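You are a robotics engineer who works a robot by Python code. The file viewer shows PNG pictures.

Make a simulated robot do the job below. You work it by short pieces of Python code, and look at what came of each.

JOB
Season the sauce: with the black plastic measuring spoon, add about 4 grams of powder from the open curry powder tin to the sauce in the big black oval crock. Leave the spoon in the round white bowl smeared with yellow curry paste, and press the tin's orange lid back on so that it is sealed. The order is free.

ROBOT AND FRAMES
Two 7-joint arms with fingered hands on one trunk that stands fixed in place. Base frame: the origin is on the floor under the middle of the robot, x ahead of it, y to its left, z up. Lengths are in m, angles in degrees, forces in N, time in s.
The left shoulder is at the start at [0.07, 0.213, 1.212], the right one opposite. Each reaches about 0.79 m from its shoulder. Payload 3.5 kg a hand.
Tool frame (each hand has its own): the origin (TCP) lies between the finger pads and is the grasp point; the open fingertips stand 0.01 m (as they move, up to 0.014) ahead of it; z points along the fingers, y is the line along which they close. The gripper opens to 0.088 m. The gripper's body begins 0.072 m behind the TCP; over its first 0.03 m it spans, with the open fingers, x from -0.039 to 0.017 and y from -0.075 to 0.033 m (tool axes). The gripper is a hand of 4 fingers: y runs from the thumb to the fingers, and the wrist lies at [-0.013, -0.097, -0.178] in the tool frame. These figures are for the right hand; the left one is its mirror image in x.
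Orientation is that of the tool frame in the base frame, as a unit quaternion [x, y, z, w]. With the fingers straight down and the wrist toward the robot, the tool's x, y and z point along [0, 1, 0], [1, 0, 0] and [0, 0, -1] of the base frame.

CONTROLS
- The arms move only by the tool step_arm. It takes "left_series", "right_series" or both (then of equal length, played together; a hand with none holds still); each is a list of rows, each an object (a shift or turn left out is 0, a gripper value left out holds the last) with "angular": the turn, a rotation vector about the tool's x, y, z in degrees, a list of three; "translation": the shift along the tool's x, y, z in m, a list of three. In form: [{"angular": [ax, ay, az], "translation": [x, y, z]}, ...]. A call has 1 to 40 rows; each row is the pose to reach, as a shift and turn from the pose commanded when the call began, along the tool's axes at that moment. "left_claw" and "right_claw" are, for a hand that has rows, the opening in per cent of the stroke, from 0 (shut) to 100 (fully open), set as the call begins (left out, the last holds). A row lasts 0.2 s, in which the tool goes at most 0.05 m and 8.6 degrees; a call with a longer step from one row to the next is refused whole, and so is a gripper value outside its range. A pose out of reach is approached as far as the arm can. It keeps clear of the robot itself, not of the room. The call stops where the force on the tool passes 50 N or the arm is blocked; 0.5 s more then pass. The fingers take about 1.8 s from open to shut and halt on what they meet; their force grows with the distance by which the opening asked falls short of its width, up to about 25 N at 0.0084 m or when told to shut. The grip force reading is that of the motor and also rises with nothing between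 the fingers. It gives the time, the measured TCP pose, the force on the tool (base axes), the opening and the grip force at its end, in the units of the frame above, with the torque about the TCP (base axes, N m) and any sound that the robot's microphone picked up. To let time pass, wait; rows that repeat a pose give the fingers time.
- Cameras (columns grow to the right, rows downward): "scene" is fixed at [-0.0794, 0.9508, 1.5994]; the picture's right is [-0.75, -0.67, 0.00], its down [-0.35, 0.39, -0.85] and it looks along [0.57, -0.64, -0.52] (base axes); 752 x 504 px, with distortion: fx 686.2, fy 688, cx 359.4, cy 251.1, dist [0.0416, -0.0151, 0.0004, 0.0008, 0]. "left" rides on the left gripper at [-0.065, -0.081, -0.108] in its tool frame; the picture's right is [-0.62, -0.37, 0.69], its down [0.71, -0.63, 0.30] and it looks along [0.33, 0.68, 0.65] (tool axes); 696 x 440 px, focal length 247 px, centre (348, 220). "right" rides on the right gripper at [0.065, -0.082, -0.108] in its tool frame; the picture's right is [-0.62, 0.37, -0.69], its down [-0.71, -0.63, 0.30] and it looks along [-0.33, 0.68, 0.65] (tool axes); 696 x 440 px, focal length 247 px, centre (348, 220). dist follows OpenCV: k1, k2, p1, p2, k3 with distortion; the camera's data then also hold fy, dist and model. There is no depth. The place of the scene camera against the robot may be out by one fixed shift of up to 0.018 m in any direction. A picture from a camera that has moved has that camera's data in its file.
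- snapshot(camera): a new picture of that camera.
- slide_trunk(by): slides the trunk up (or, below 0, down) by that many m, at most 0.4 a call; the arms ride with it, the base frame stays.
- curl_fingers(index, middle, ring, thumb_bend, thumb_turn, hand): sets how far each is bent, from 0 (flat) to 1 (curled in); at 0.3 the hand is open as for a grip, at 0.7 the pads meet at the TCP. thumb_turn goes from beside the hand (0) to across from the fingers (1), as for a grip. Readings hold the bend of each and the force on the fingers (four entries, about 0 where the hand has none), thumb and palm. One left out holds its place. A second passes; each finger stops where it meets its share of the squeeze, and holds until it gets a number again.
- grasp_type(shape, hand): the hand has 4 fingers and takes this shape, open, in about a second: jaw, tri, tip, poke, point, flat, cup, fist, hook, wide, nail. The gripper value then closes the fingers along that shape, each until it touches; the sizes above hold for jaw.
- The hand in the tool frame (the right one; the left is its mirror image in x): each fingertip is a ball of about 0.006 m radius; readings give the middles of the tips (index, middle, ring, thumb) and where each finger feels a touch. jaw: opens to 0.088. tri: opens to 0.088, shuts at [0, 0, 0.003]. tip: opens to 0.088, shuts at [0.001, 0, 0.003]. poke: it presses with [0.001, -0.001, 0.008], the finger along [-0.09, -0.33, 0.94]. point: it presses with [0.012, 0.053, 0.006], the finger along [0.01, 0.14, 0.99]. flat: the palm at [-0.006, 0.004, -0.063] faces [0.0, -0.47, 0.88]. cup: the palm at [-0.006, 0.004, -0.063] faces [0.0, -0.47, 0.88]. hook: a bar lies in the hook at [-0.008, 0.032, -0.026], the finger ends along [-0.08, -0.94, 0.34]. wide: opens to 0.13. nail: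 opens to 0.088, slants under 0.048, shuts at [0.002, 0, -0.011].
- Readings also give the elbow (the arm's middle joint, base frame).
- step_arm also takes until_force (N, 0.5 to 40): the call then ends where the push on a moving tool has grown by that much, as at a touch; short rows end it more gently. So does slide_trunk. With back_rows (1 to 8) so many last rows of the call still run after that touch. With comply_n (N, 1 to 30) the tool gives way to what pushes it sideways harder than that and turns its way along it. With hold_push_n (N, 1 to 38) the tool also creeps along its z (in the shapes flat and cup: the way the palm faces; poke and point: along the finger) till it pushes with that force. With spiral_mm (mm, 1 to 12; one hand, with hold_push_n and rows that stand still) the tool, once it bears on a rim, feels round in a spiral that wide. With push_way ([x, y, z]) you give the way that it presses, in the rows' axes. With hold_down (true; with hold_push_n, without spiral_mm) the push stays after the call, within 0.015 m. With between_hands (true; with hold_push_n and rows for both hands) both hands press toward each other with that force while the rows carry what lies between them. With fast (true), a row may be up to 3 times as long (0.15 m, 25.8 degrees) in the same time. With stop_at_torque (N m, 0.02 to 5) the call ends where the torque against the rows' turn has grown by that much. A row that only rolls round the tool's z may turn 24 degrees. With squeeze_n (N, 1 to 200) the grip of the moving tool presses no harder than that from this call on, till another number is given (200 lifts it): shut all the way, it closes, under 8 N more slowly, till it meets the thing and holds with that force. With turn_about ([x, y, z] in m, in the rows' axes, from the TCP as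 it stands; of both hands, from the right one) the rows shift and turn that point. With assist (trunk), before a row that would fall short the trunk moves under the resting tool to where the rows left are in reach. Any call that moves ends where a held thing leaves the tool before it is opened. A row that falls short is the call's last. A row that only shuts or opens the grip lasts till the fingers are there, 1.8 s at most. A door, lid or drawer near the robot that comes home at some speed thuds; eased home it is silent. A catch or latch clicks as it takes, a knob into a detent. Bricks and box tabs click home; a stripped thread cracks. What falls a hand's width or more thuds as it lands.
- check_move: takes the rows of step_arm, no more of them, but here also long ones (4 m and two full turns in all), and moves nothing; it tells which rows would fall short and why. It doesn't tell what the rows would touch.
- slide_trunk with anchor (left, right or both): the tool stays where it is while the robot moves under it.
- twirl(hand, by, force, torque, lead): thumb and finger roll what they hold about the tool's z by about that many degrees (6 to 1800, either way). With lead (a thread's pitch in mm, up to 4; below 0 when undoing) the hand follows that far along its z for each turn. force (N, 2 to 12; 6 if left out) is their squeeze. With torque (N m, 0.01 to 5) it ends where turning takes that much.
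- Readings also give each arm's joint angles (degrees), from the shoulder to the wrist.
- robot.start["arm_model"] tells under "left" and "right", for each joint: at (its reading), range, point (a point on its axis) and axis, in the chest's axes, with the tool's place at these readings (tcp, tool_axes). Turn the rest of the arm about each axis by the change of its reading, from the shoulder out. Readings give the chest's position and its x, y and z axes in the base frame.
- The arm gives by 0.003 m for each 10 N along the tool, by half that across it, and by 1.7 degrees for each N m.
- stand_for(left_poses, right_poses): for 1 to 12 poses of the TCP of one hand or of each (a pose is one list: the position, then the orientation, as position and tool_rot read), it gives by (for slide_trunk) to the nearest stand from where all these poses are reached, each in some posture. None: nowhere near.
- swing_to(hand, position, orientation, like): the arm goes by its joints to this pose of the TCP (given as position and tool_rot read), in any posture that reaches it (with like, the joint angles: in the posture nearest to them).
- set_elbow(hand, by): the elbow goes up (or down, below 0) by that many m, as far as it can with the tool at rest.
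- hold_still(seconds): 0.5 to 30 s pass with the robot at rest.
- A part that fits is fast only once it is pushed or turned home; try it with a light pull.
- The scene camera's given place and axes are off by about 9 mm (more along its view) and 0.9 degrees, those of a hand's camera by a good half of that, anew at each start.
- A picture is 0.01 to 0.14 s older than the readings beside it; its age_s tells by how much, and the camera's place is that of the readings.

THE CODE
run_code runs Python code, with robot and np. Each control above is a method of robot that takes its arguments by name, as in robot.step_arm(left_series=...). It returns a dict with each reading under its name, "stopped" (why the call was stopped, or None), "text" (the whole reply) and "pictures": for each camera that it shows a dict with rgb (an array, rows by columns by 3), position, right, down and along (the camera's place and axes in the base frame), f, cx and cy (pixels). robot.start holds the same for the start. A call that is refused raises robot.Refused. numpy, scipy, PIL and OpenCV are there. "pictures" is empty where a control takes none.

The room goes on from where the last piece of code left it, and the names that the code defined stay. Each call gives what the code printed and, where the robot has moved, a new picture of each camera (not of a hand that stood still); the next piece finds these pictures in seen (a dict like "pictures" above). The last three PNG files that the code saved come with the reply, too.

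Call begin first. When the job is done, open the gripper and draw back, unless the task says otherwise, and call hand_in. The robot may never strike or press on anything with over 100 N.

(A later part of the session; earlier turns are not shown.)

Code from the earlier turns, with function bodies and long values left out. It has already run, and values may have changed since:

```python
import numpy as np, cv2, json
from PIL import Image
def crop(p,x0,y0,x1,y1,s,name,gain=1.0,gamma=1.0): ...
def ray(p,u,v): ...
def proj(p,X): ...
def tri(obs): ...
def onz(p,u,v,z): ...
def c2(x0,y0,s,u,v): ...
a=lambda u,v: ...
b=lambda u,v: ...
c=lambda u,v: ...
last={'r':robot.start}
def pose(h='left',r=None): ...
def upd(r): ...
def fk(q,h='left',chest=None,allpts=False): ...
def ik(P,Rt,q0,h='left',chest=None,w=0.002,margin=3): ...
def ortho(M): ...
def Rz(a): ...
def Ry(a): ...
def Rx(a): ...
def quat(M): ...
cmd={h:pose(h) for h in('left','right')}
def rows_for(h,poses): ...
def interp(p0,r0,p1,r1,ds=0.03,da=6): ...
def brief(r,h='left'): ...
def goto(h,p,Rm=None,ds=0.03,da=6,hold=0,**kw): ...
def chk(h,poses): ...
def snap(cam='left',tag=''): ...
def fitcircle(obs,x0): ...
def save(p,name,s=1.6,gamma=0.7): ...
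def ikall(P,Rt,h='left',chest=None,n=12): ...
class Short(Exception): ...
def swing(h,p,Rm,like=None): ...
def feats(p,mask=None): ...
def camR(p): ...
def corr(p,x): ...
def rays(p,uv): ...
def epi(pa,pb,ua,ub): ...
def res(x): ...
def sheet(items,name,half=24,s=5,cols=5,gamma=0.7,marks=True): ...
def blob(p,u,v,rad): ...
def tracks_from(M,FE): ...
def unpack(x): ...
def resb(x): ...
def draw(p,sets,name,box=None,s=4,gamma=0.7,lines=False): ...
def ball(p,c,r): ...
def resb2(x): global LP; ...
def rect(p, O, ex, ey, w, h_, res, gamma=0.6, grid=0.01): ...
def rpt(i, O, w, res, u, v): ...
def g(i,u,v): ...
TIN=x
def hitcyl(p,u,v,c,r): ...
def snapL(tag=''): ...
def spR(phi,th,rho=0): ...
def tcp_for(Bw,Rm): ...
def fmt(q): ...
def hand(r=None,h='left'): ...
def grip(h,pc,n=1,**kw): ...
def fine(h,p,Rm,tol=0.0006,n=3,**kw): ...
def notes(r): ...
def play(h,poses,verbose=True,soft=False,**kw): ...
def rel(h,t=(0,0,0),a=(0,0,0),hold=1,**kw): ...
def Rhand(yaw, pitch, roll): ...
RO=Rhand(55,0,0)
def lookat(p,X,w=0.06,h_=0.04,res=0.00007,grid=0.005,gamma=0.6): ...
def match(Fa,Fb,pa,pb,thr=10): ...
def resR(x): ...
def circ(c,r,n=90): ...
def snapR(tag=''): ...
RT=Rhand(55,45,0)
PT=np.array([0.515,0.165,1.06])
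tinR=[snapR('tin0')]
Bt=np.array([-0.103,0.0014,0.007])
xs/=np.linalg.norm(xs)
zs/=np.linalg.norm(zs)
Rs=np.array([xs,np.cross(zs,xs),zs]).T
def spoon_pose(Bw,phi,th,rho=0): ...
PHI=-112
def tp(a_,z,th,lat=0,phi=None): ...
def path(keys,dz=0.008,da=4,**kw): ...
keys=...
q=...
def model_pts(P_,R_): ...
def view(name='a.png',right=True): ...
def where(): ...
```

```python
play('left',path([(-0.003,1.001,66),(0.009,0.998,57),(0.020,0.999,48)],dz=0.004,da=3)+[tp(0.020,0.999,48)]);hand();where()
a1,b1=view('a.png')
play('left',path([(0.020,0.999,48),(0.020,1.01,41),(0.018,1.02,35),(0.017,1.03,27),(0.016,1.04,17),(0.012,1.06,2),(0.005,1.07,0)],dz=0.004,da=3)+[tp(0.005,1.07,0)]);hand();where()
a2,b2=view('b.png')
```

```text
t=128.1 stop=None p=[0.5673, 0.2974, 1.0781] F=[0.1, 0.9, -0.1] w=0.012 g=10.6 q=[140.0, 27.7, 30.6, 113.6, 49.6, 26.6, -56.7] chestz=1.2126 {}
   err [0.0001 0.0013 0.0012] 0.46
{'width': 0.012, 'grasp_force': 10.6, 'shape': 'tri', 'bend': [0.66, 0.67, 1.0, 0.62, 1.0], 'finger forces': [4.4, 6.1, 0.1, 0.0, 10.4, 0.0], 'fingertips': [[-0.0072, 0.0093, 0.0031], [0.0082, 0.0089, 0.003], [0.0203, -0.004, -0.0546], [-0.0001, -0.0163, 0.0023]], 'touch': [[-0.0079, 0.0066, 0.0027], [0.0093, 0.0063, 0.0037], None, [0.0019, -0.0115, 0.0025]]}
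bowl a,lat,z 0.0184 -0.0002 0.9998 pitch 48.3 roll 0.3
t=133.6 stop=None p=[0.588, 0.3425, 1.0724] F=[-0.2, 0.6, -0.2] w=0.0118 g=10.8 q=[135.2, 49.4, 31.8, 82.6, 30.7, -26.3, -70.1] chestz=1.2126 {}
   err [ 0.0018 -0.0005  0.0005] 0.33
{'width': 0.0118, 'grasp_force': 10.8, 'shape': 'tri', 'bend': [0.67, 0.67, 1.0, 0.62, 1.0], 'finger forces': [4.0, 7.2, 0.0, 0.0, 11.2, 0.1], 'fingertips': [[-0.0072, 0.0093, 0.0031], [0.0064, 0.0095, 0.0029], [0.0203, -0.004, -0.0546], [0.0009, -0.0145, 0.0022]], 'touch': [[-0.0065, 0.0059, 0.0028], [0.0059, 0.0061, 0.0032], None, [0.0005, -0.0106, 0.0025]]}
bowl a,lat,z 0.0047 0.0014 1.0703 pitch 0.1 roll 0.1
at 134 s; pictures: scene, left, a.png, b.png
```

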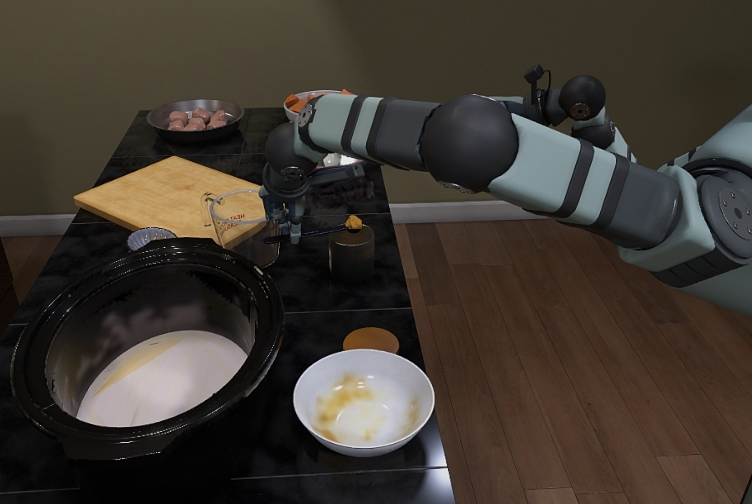

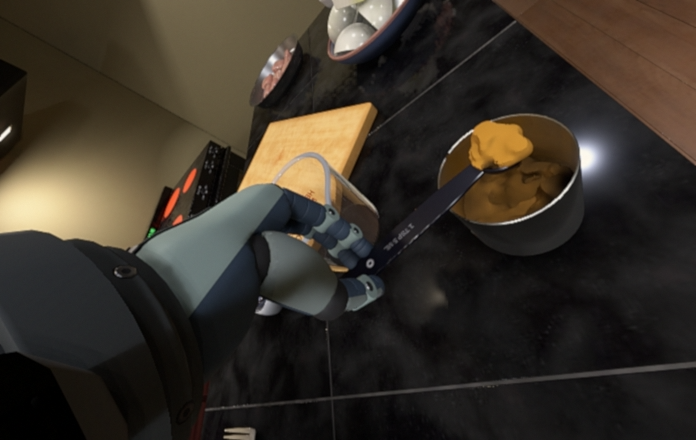

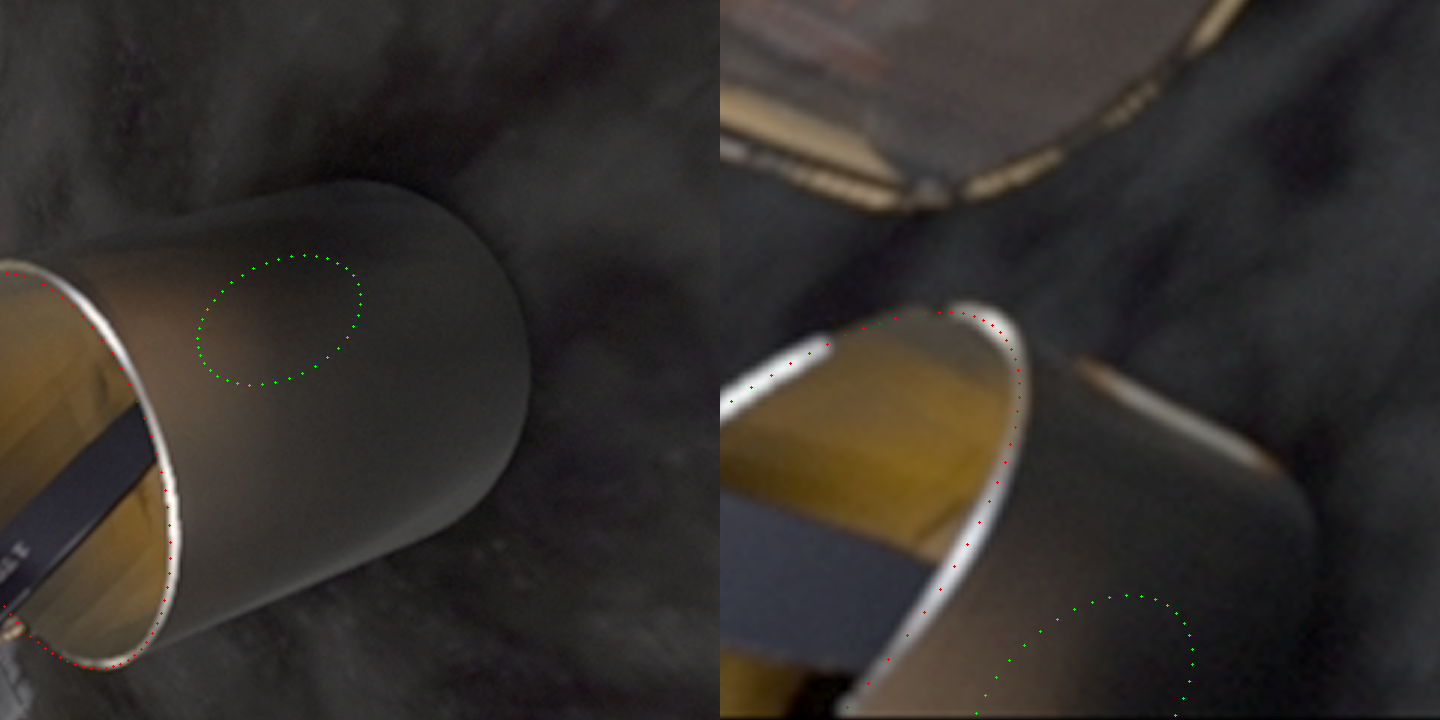

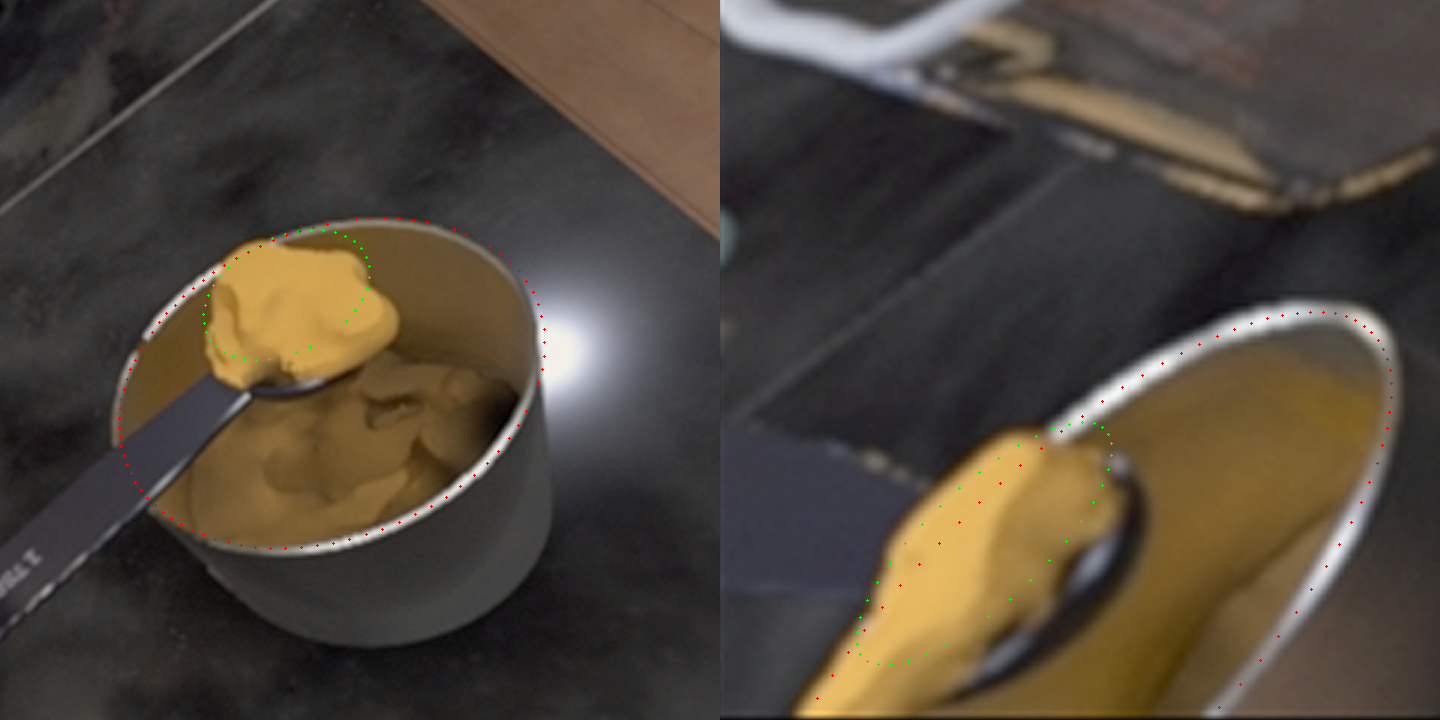

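```python
goto('left',*tp(0.0,1.14,-2),ds=0.012,hold=1)
RO=Rhand(55,0,0);PO=np.array([TIN[0],TIN[1],1.14])-RO@np.array([0.063,0.0,0.045]);print(PO)
goto('right',PO,RO,ds=0.04,da=8,hold=2)
a3=snapL();b3=snapR();sc3=snap('scene');hand()
P_,R_=pose();B=P_+R_@Bt
Image.fromarray(np.hstack([lookat(a3,B,0.05,0.05),lookat(b3,B,0.05,0.05)])).save('a.png')
```

```text
t=135.6 stop=None p=[0.5905, 0.3481, 1.1393] F=[0.0, -0.4, -0.4] w=0.0121 g=11.1 q=[140.9, 45.9, 31.2, 75.8, 34.7, -36.8, -69.5] chestz=1.2126 {}
   err [0.0025 0.0005 0.001 ] 0.38
[0.5205 0.2163 1.077 ]
t=137.5 stop=None p=[0.5191, 0.2135, 1.0778] F=[0.4, 0.1, -0.2] w=0.0879 g=0.1 q=[89.4, -11.7, 54.2, 89.2, -38.2, 83.0, -2.3] chestz=1.2139 {}
   err [-0.0014 -0.0028  0.0008] 0.31
{'width': 0.0121, 'grasp_force': 11.0, 'shape': 'tri', 'bend': [0.67, 0.68, 1.0, 0.62, 1.0], 'finger forces': [4.3, 6.6, 0.0, 0.0, 10.9, 0.0], 'fingertips': [[-0.0072, 0.0093, 0.0031], [0.0072, 0.0093, 0.0024], [0.0203, -0.004, -0.0546], [-0.0007, -0.0151, 0.0023]], 'touch': [[-0.0062, 0.0061, 0.0029], [0.0069, 0.0067, 0.0036], None, [-0.0005, -0.0113, 0.0015]]}
at 138 s; pictures: scene, right, left, a.png
```

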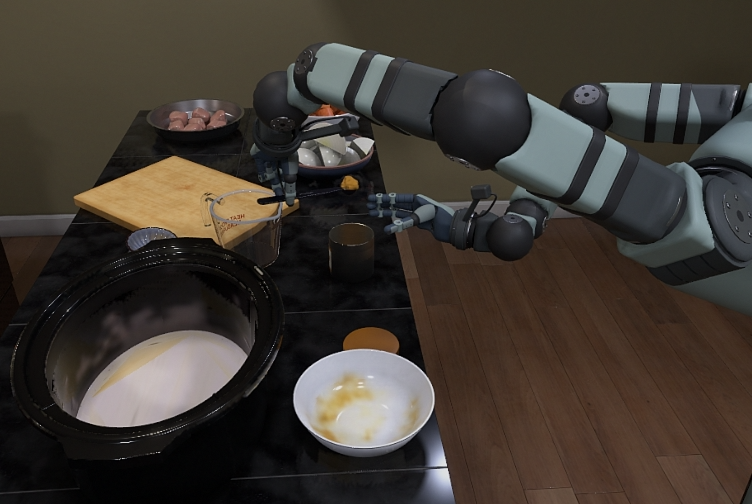

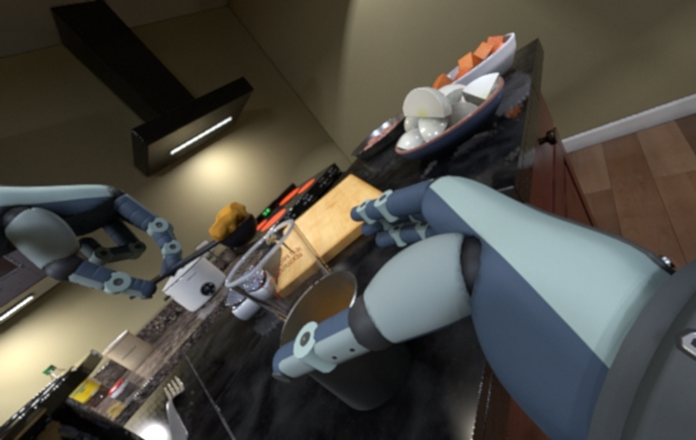

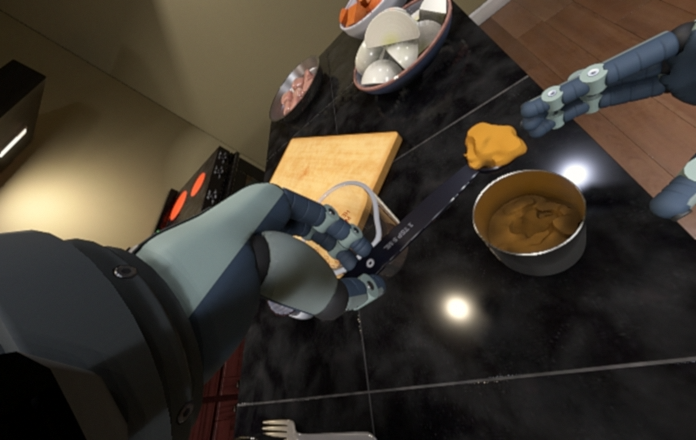

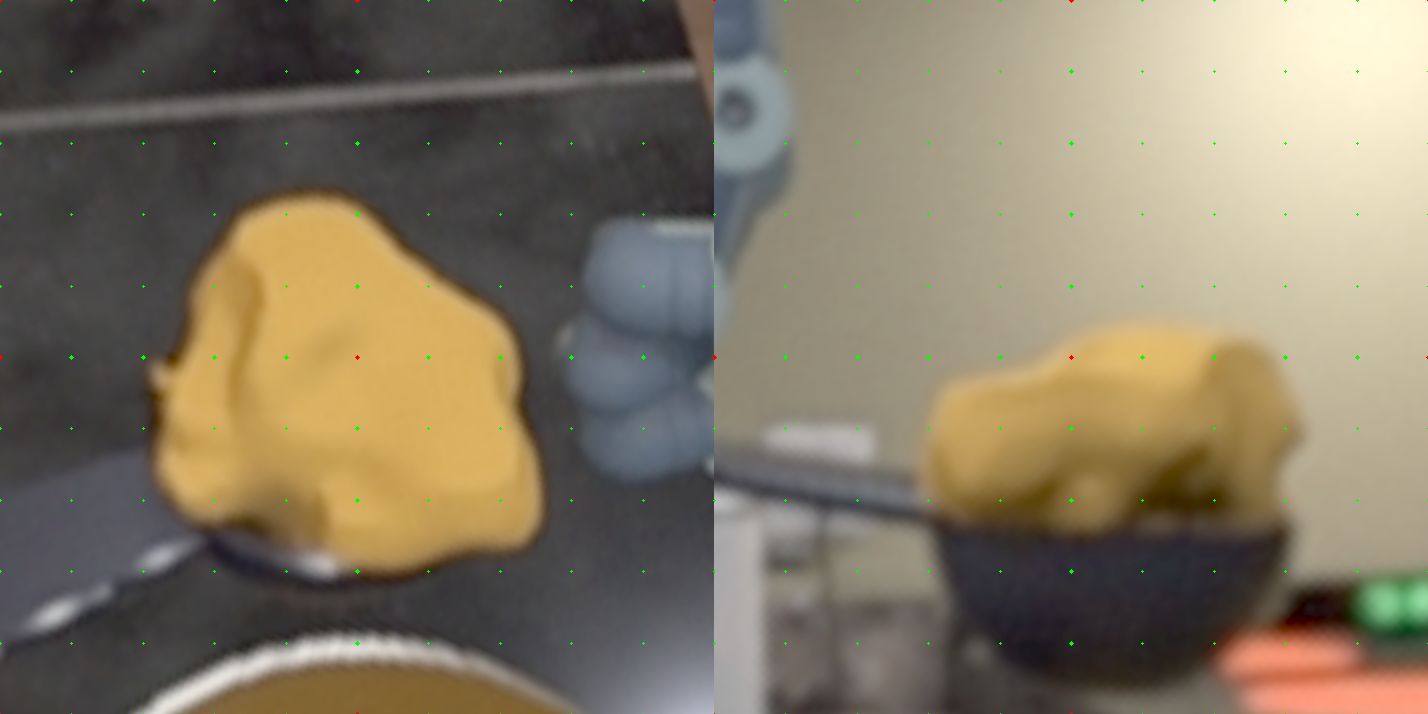

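```python
def lookpt(p,X,w,h_,res,u,v):
    d=np.array(X)-p['position'];d/=np.linalg.norm(d);ex=np.cross(d,[0,0,1.]);ex/=np.linalg.norm(ex);ey=np.cross(ex,d)
    return (p,*proj(p,np.array(X)+ex*(u-int(w/res)/2)*res-ey*(v-int(h_/res)/2)*res)[0])
Xb,e=tri([lookpt(b3,B,.05,.05,.00007,1112-714,521),lookpt(a3,B,.05,.05,.00007,342,425)]);print(Xb,e,R_.T@(Xb-P_),b3['position'],a3['position'])
def enh(im):
    g=im.astype(np.float32).mean(2);g=cv2.GaussianBlur(g,(0,0),3);d=g-cv2.GaussianBlur(g,(0,0),25)
    return np.repeat(np.clip(128+d*8,0,255).astype(np.uint8)[...,None],3,2)
i1=rect(a2,[*TIN[:2],1.003],[1,0,0],[0,1,0],0.08,0.08,0.00012,grid=0.005);i2=rect(a3,[*TIN[:2],1.003],[1,0,0],[0,1,0],0.08,0.08,0.00012,grid=0.005)
Image.fromarray(np.vstack([np.hstack([i1,i2]),np.hstack([lookat(a2,a2['tcp'][0]+a2['tcp'][1]@Bt,0.04,0.04,0.00006),lookat(b2,a2['tcp'][0]+a2['tcp'][1]@Bt,0.04,0.04,0.00006)])])).save('a.png')
```

```text
[0.55   0.2521 1.1299] [0. 0.] [-0.1025  0.0046  0.0186] [0.3969 0.1719 1.14  ] [0.4843 0.3323 1.2617]
at 138 s; pictures: a.png
```

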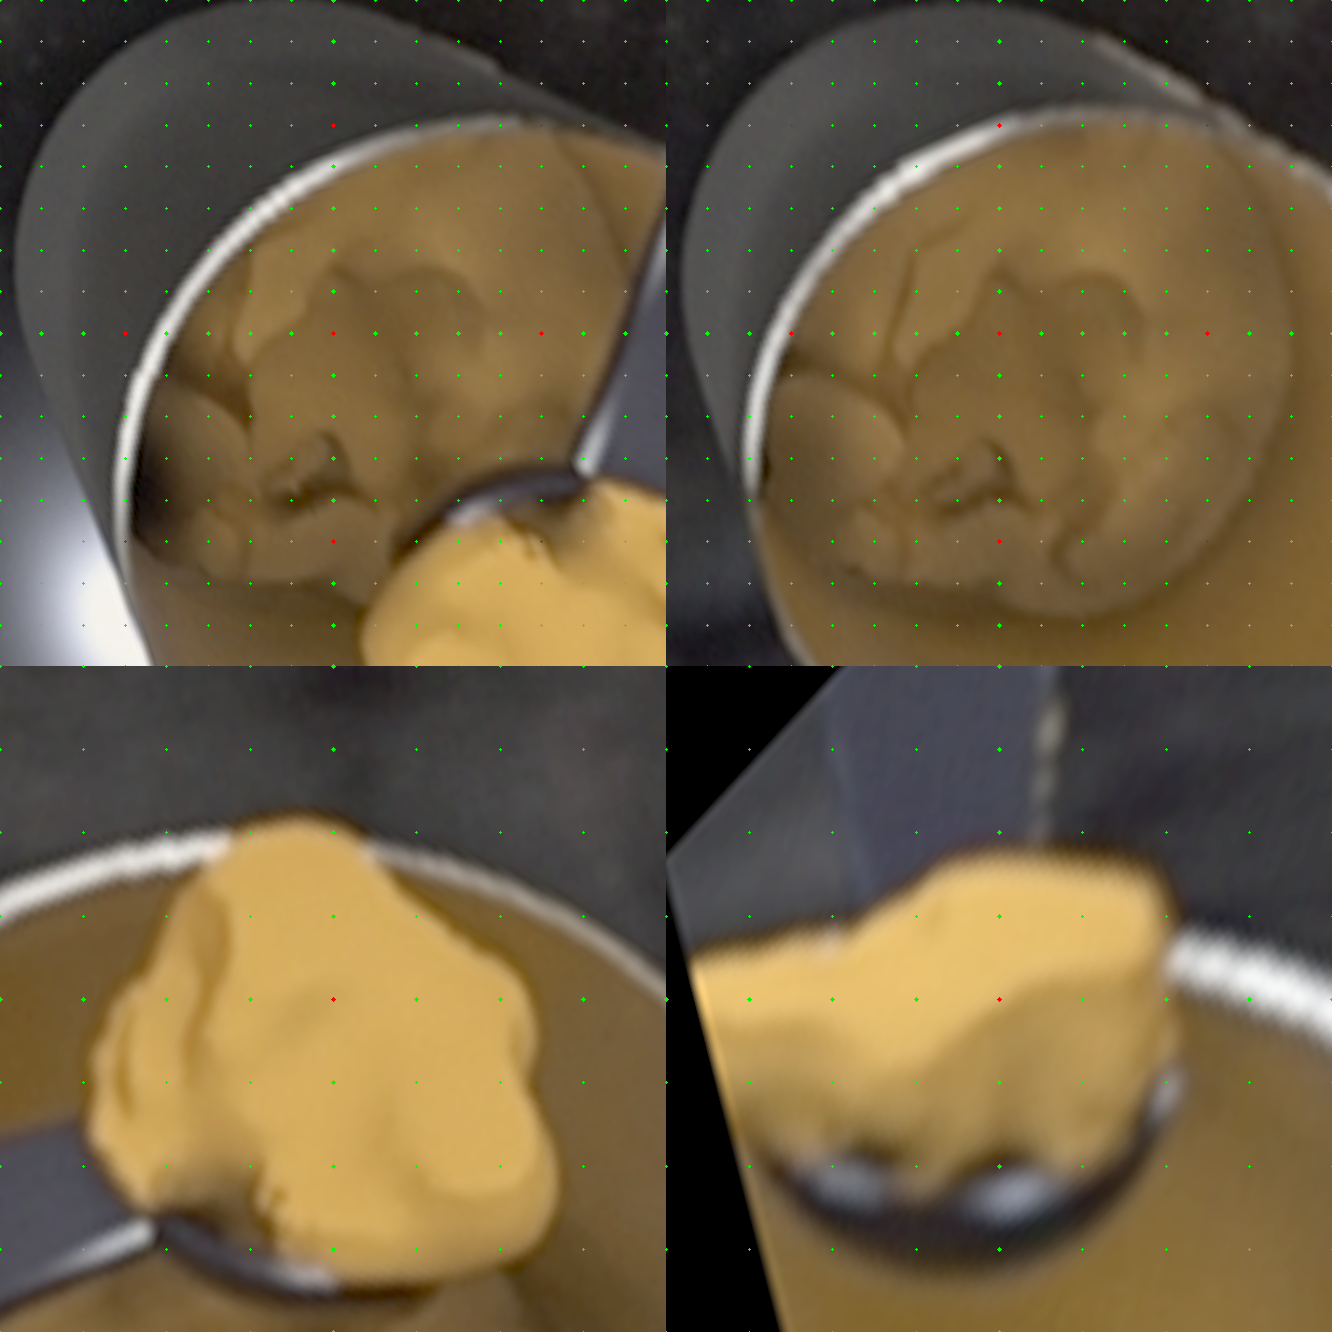

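```python
def set_spoon(B_,logo=(-0.0065,-0.003,0.002)):
    global Bt,Rs
    Bt=np.array(B_,float);xs=-(Bt-np.array(logo));xs/=np.linalg.norm(xs);zs=np.array([0,0,1.]);zs-=xs*(xs@zs);zs/=np.linalg.norm(zs);Rs=np.array([xs,np.cross(zs,xs),zs]).T
set_spoon([-0.102,0.003,0.0165])
def carry(h,B0,B1,ph0,ph1,th0,th1,ds=0.01,da=3,ease=True,rho0=0,rho1=0):
    B0=np.array(B0,float);B1=np.array(B1,float)
    n=int(np.ceil(max(np.linalg.norm(B1-B0)/ds,abs(ph1-ph0)/da,abs(th1-th0)/da,abs(rho1-rho0)/da,1)*(1.3 if ease else 1)))
    out=[]
    for i in range(1,n+1):
        t=i/n
        if ease: t=0.5*t+0.5*(3*t*t-2*t**3)
        out.append(spoon_pose(B0+(B1-B0)*t,ph0+(ph1-ph0)*t,th0+(th1-th0)*t,rho0+(rho1-rho0)*t))
    return out
B1=np.array([TIN[0],TIN[1],1.14])
cmd['left']=pose()
goto('left',*spoon_pose(B1,-112,0),ds=0.004,da=2,hold=1)
H1=[(snapL(),snapR())]
play('left',carry('left',B1,B1,-112,-85,0,0)+[spoon_pose(B1,-85,0)]);H1.append((snapL(),snapR()))
play('left',carry('left',B1,B1,-85,-58,0,0)+[spoon_pose(B1,-58,0)]);H1.append((snapL(),snapR()));hand()
def row(HH,k,w=0.042,res=0.0001): return np.hstack([lookat(h_[k],h_[0]['tcp'][0]+h_[0]['tcp'][1]@Bt,w,w,res) for h_ in HH])
Image.fromarray(np.vstack([row(H1,0),row(H1,1)])).save('a.png')
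```

```text
t=139.1 stop=None p=[0.5869, 0.3478, 1.1409] F=[-0.1, 0.4, -0.4] w=0.0124 g=10.8 q=[138.4, 46.6, 34.4, 72.5, 36.9, -41.0, -70.5] chestz=1.2131 {}
   err [-0.0013  0.0001 -0.0001] 0.53
t=142.1 stop=None p=[0.5396, 0.3565, 1.1402] F=[-0.3, -0.1, -0.9] w=0.0124 g=10.7 q=[152.7, 56.7, 33.7, 97.0, 49.9, -14.1, -46.3] chestz=1.2131 {}
   err [-0.0011  0.0001 -0.0008] 0.38
t=145.5 stop=None p=[0.4928, 0.3415, 1.14] F=[0.3, 0.6, -0.2] w=0.0122 g=10.9 q=[159.2, 53.9, 35.3, 115.3, 66.2, 1.1, -8.5] chestz=1.211 {}
   err [-0.0017 -0.0011 -0.001 ] 0.15
{'width': 0.0122, 'grasp_force': 10.9, 'shape': 'tri', 'bend': [0.66, 0.67, 1.0, 0.62, 1.0], 'finger forces': [4.2, 6.7, 0.0, 0.1, 11.1, 0.1], 'fingertips': [[-0.0078, 0.0092, 0.0026], [0.0082, 0.0086, 0.0043], [0.0203, -0.004, -0.0546], [-0.0001, -0.015, 0.0021]], 'touch': [[-0.0065, 0.007, 0.0029], [0.0072, 0.0064, 0.0025], None, [0.0001, -0.0114, 0.0022]]}
at 146 s; pictures: scene, left, a.png
```

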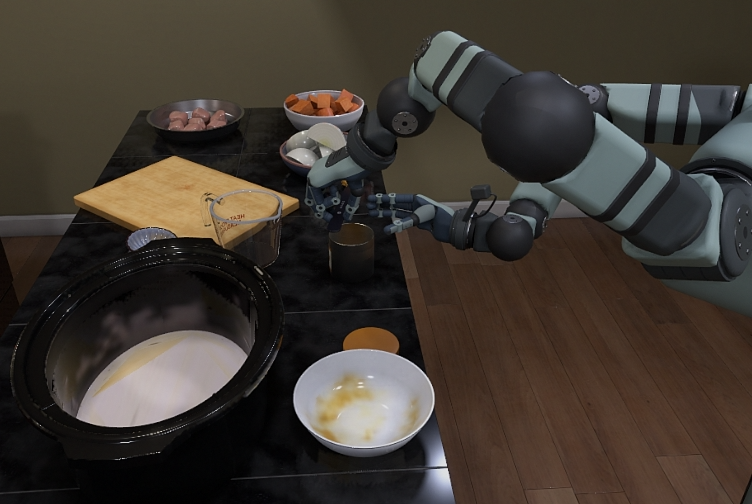

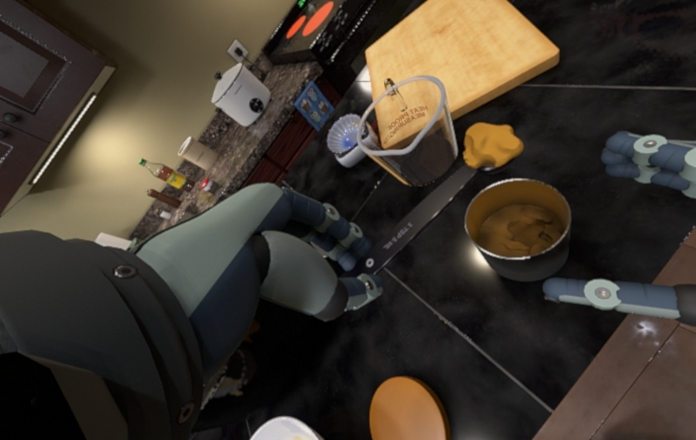

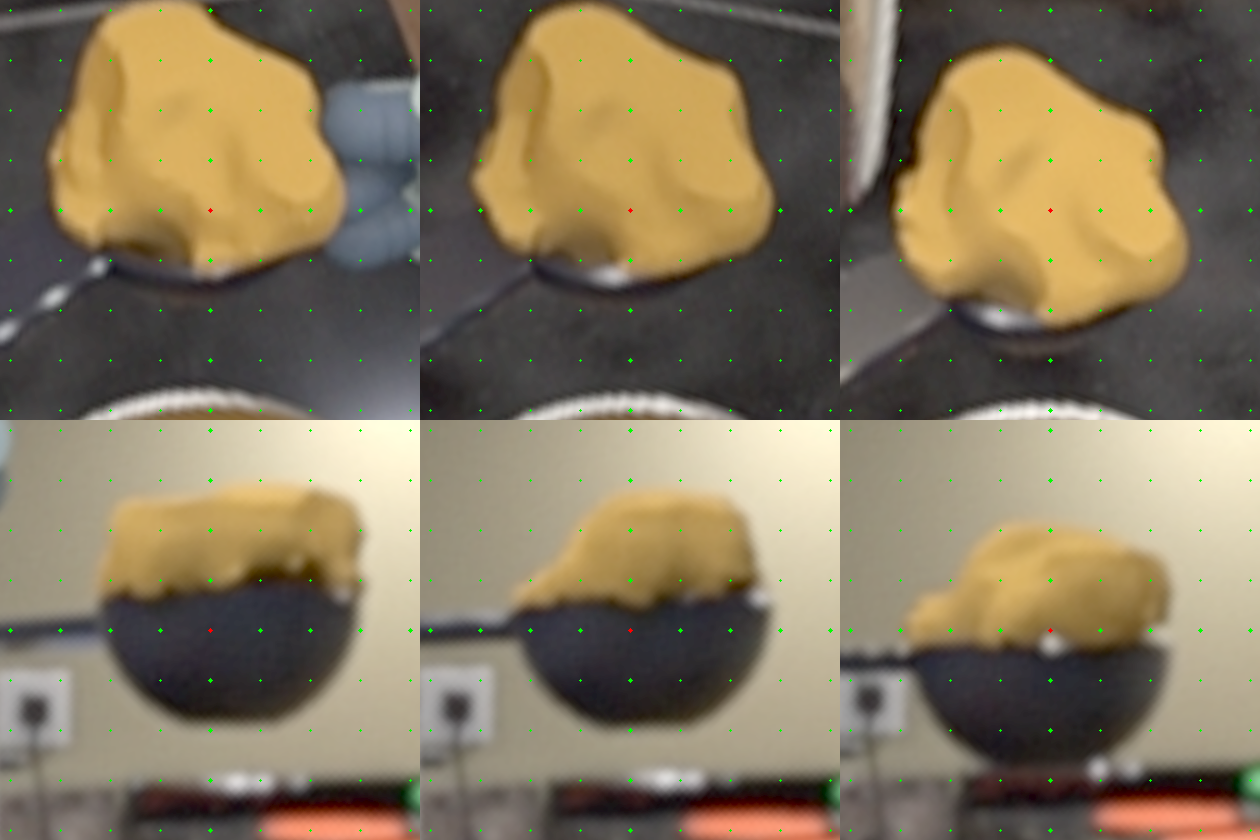

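```python
goto('right',[0.50,0.10,1.12],RO,ds=0.05)
set_spoon([-0.102,0.003,0.0135])
PB=np.array([0.486,0.615])
def zb(th): t=np.radians(th);return max(1.15,1.20-0.035*np.sin(t)-0.125*np.cos(t),1.19-0.103*np.sin(t))
chk('left',[spoon_pose([*TIN[:2],1.19],-58,0),spoon_pose([0.52,0.43,1.19],-55,0),spoon_pose([*PB,1.19],-52,0)]+[spoon_pose([*PB,zb(t)],-52,t) for t in(20,40,60,80,100,120,135)])
```

```text
t=146.6 stop=None p=[0.4987, 0.099, 1.1225] F=[-0.3, 0.3, -1.1] w=0.0879 g=0.2 q=[113.5, -2.1, 37.4, 118.4, -48.2, 90.8, 8.9] chestz=1.2124 {}
   err [-0.0013 -0.001   0.0025] 0.18
every row is in reach
left fingertips at the last pose, as now bent (base frame): [[0.537, 0.57, 1.33], [0.542, 0.562, 1.342], [0.566, 0.512, 1.317], [0.521, 0.55, 1.336]]
at 147 s; pictures: scene, right
```

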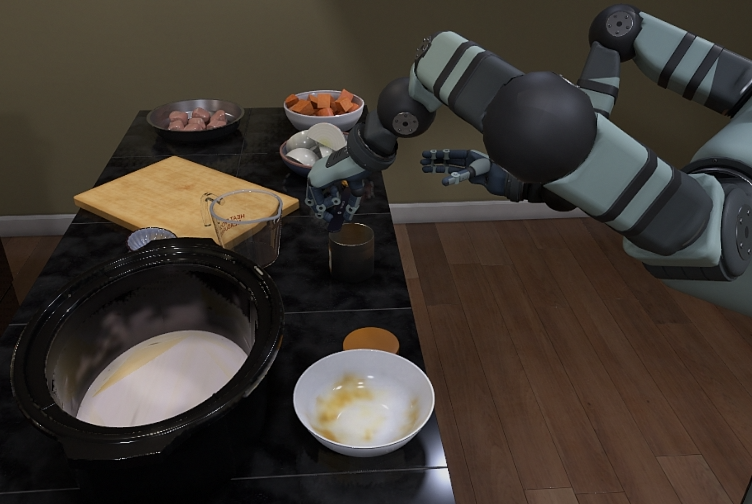

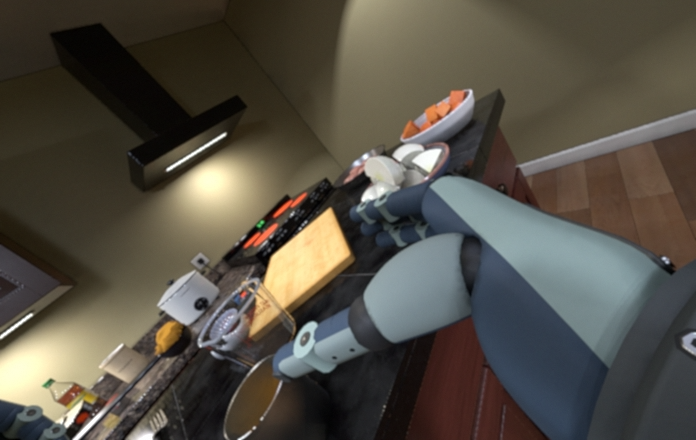

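```python
B2=np.array([*TIN[:2],1.19]);B3=np.array([*PB,1.19])
play('left',carry('left',B1,B2,-58,-58,0,0,ds=0.012))
play('left',carry('left',B2,B3,-58,-52,0,0,ds=0.0125)+[spoon_pose(B3,-52,0)]);hand()
a4=snapL();P_,R_=pose();Image.fromarray(lookat(a4,P_+R_@Bt,0.05,0.05)).save('a.png')
```

```text
t=148.2 stop=None p=[0.4935, 0.3412, 1.1902] F=[0.5, 0.6, -0.5] w=0.0122 g=10.8 q=[162.8, 48.7, 36.9, 109.0, 69.7, -7.0, -11.7] chestz=1.2128 {}
   err [-0.0012 -0.001  -0.001 ] 0.43
t=157.1 stop=None p=[0.4234, 0.6967, 1.19] F=[1.0, 0.1, -1.0] w=0.0114 g=10.9 q=[154.9, 60.4, 22.2, 34.3, 68.8, -27.8, -83.3] chestz=1.2106 {}
   err [-0.0019 -0.0015 -0.0012] 0.39
{'width': 0.0114, 'grasp_force': 10.9, 'shape': 'tri', 'bend': [0.65, 0.67, 1.0, 0.62, 1.0], 'finger forces': [3.8, 7.4, 0.1, 0.0, 11.0, 0.0], 'fingertips': [[-0.0072, 0.0104, 0.004], [0.006, 0.009, 0.0029], [0.0203, -0.004, -0.0546], [-0.0001, -0.015, 0.0021]], 'touch': [[-0.0075, 0.0067, 0.0034], [0.0066, 0.0066, 0.0026], None, [0.0005, -0.0107, 0.0019]]}
at 157 s; pictures: scene, left, a.png
```

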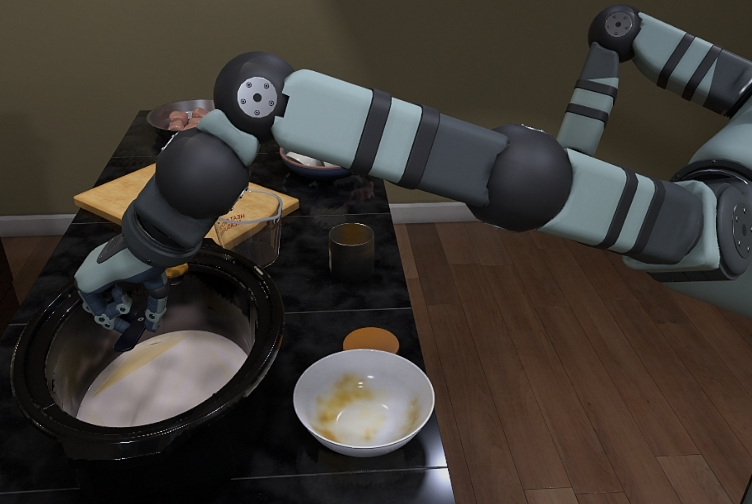

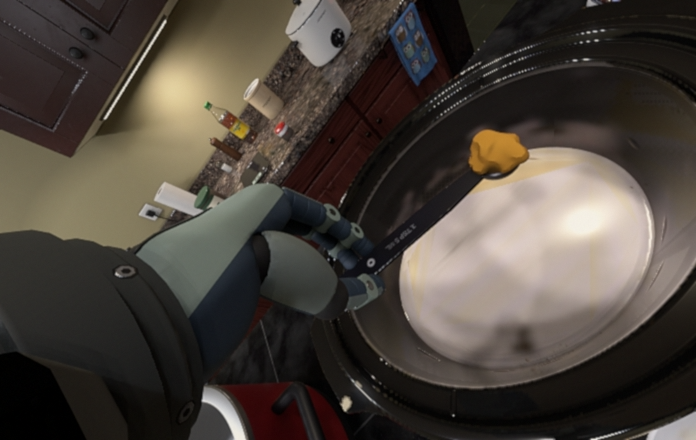

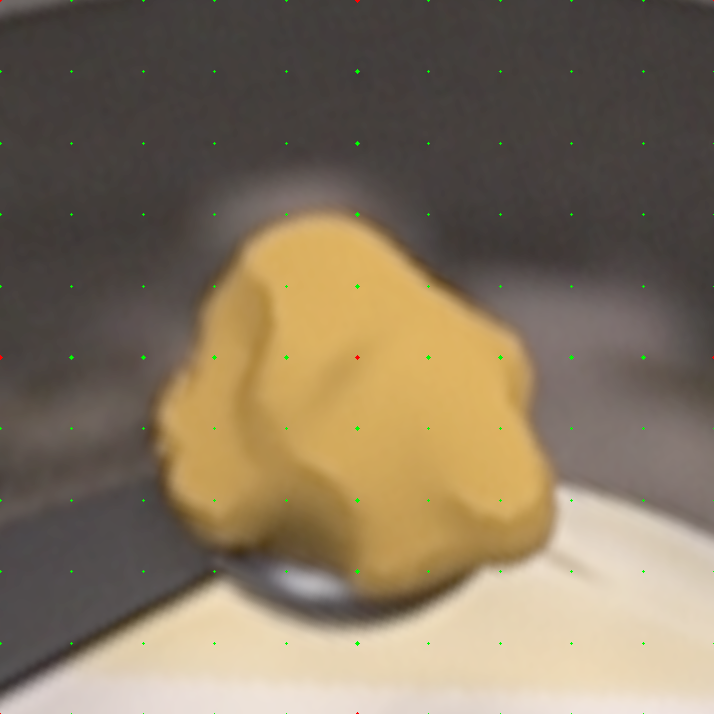

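```python
HP=[];th0=0;z0=1.19
for th in (25,40,55,70):
    play('left',carry('left',[*PB,z0],[*PB,zb(th)],-52,-52,th0,th,da=5,ease=False),verbose=False);th0=th;z0=zb(th)
    HP.append((snapL(),snap('scene')))
brief(last['r']);hand()
Image.fromarray(np.vstack([row(HP,0,w=0.06,res=0.00018),np.hstack([draw(h_[1],[],None,(70,250,270,440),333/200) for h_ in HP])[:,:1332]])).save('a.png')
```

```text
t=162.9 stop=None p=[0.4655, 0.6424, 1.2462] F=[-0.1, -0.8, 0.9] w=0.0108 g=11.6 q=[140.3, 28.4, 6.1, 60.1, 75.1, 4.5, -71.8] chestz=1.2115 {}
{'width': 0.0108, 'grasp_force': 11.6, 'shape': 'tri', 'bend': [0.65, 0.67, 1.0, 0.62, 1.0], 'finger forces': [4.4, 5.6, 0.0, 0.0, 10.1, 0.0], 'fingertips': [[-0.0072, 0.0104, 0.004], [0.0085, 0.0092, 0.0038], [0.0203, -0.004, -0.0546], [0.0, -0.015, 0.0026]], 'touch': [[-0.0084, 0.0074, 0.0041], [0.0085, 0.006, 0.0027], None, [-0.0004, -0.0116, 0.0017]]}
at 163 s; pictures: scene, left, a.png
```

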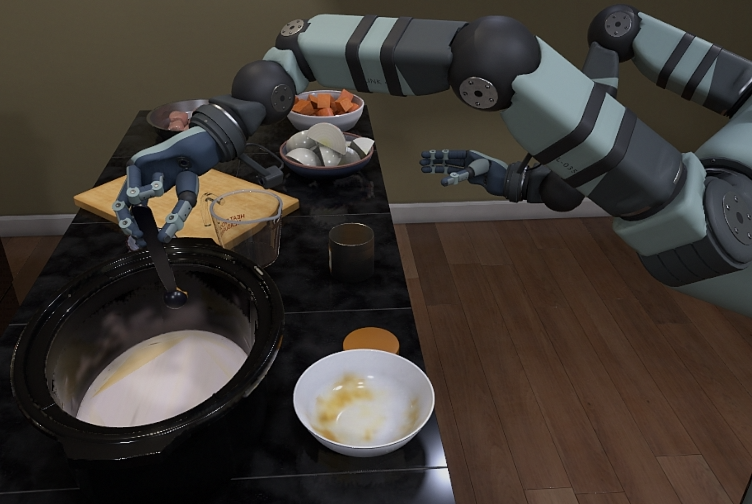

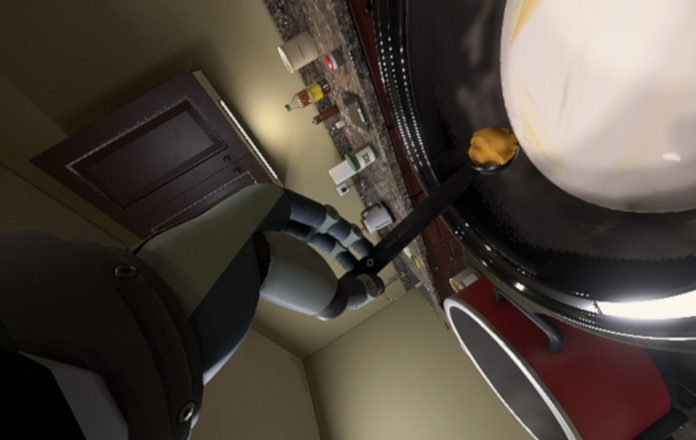

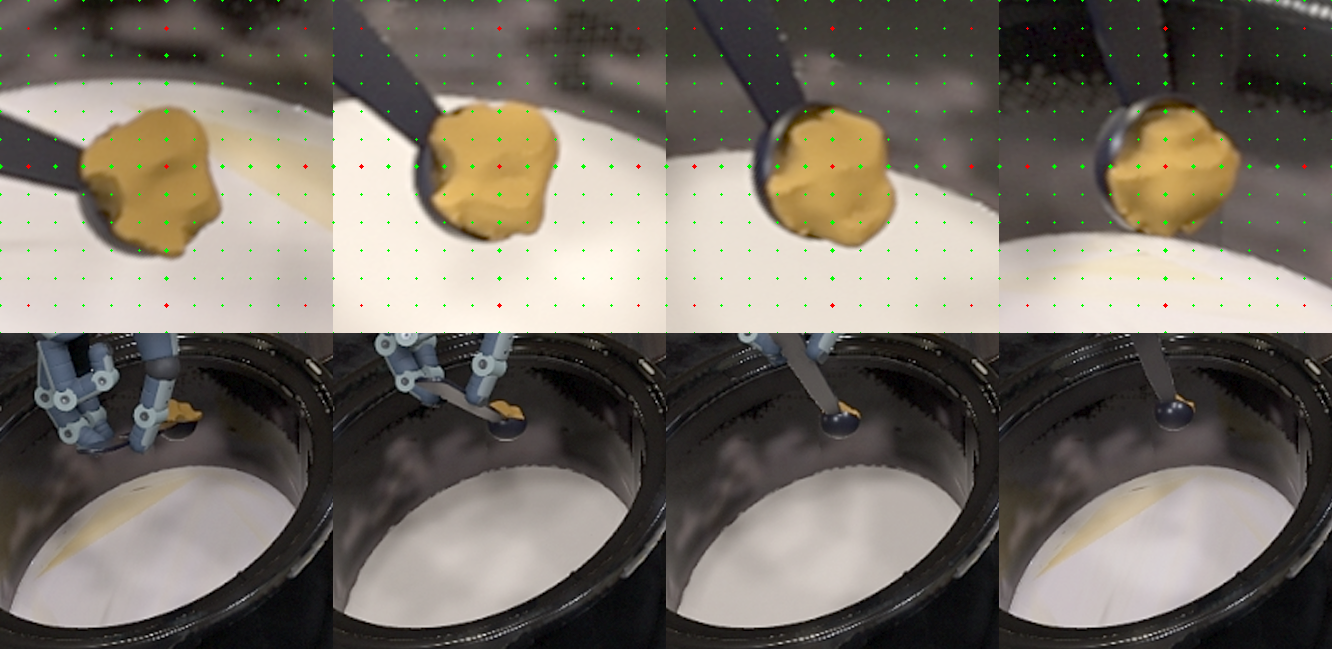

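```python
HP2=[]
for th in (85,100,115,130):
    play('left',carry('left',[*PB,z0],[*PB,zb(th)],-52,-52,th0,th,da=5,ease=False),verbose=False);th0=th;z0=zb(th)
    HP2.append((snapL(),snap('scene')))
brief(last['r']);hand()
Image.fromarray(np.vstack([row(HP2,0,w=0.06,res=0.00018),np.hstack([draw(h_[1],[],None,(50,180,300,430),333/250) for h_ in HP2])[:,:1332]])).save('a.png')
```

```text
t=169.2 stop=None p=[0.5292, 0.563, 1.3306] F=[0.8, 0.4, 0.0] w=0.0121 g=10.3 q=[110.4, -3.4, -38.6, 57.6, 71.5, -2.9, -73.9] chestz=1.2113 {}
{'width': 0.0121, 'grasp_force': 10.3, 'shape': 'tri', 'bend': [0.67, 0.68, 1.0, 0.62, 1.0], 'finger forces': [5.0, 6.1, 0.0, 0.0, 11.0, 0.0], 'fingertips': [[-0.0082, 0.0101, 0.0017], [0.0077, 0.009, 0.0031], [0.0203, -0.004, -0.0546], [0.0004, -0.015, 0.0022]], 'touch': [[-0.0078, 0.0058, 0.0036], [0.0078, 0.0064, 0.0033], None, [0.0001, -0.011, 0.0021]]}
at 169 s; pictures: scene, left, a.png
```

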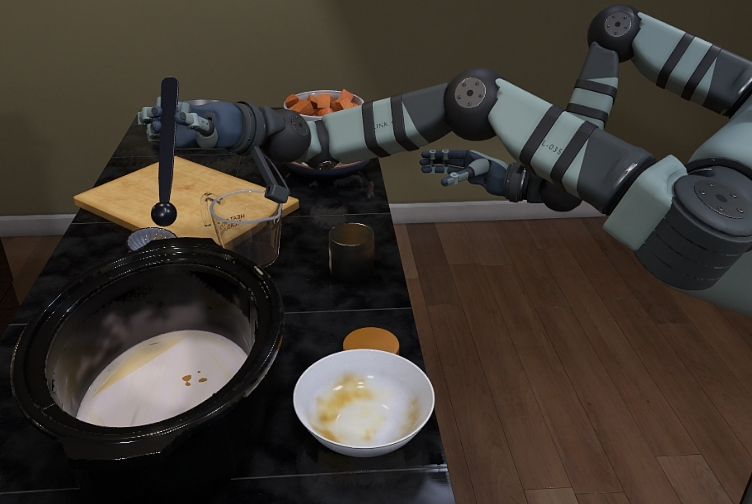

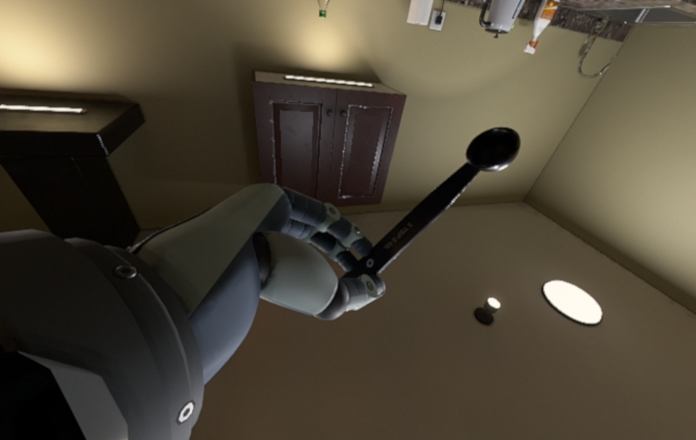

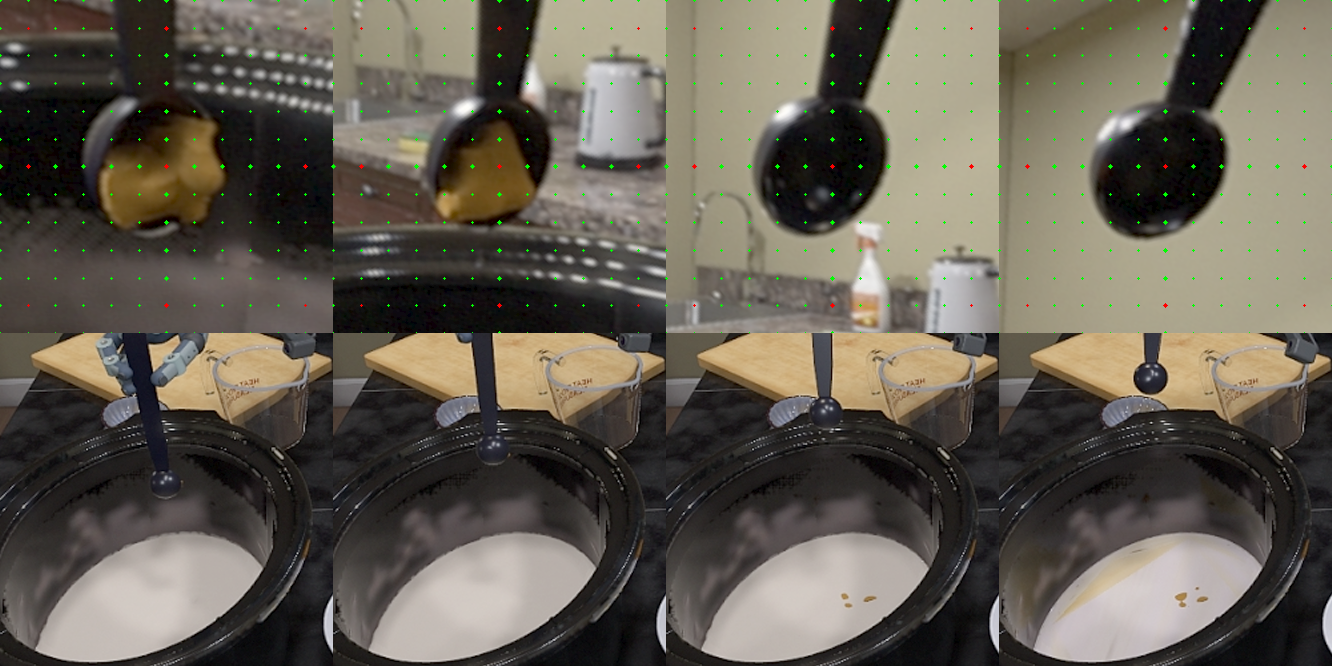

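```python
ps=[]
for t in np.arange(124,29,-6.): ps.append(spoon_pose([*PB,zb(t)],-52,t))
play('left',ps+[ps[-1]]);th0=34;hand()
a5=snapL()
Image.fromarray(rect(a5,[0.486,0.615,1.015],[1,0,0],[0,1,0],0.2,0.16,0.00018,grid=0.01,gamma=1.0)).save('a.png')
```

```text
t=173.0 stop=None p=[0.4367, 0.6827, 1.209] F=[0.3, 0.2, -0.2] w=0.0122 g=11.2 q=[157.3, 35.8, -17.1, 65.1, 45.3, -23.7, -55.6] chestz=1.2112 {}
   err [ 0.0001 -0.0011  0.0005] 0.42
{'width': 0.0122, 'grasp_force': 11.2, 'shape': 'tri', 'bend': [0.67, 0.68, 1.0, 0.62, 1.0], 'finger forces': [4.8, 6.3, 0.0, 0.1, 11.0, 0.0], 'fingertips': [[-0.0082, 0.0101, 0.0017], [0.0077, 0.009, 0.0031], [0.0203, -0.004, -0.0546], [0.0004, -0.015, 0.0022]], 'touch': [[-0.0078, 0.0065, 0.0031], [0.0077, 0.0063, 0.003], None, [-0.0005, -0.0111, 0.0019]]}
at 173 s; pictures: scene, left, a.png
```

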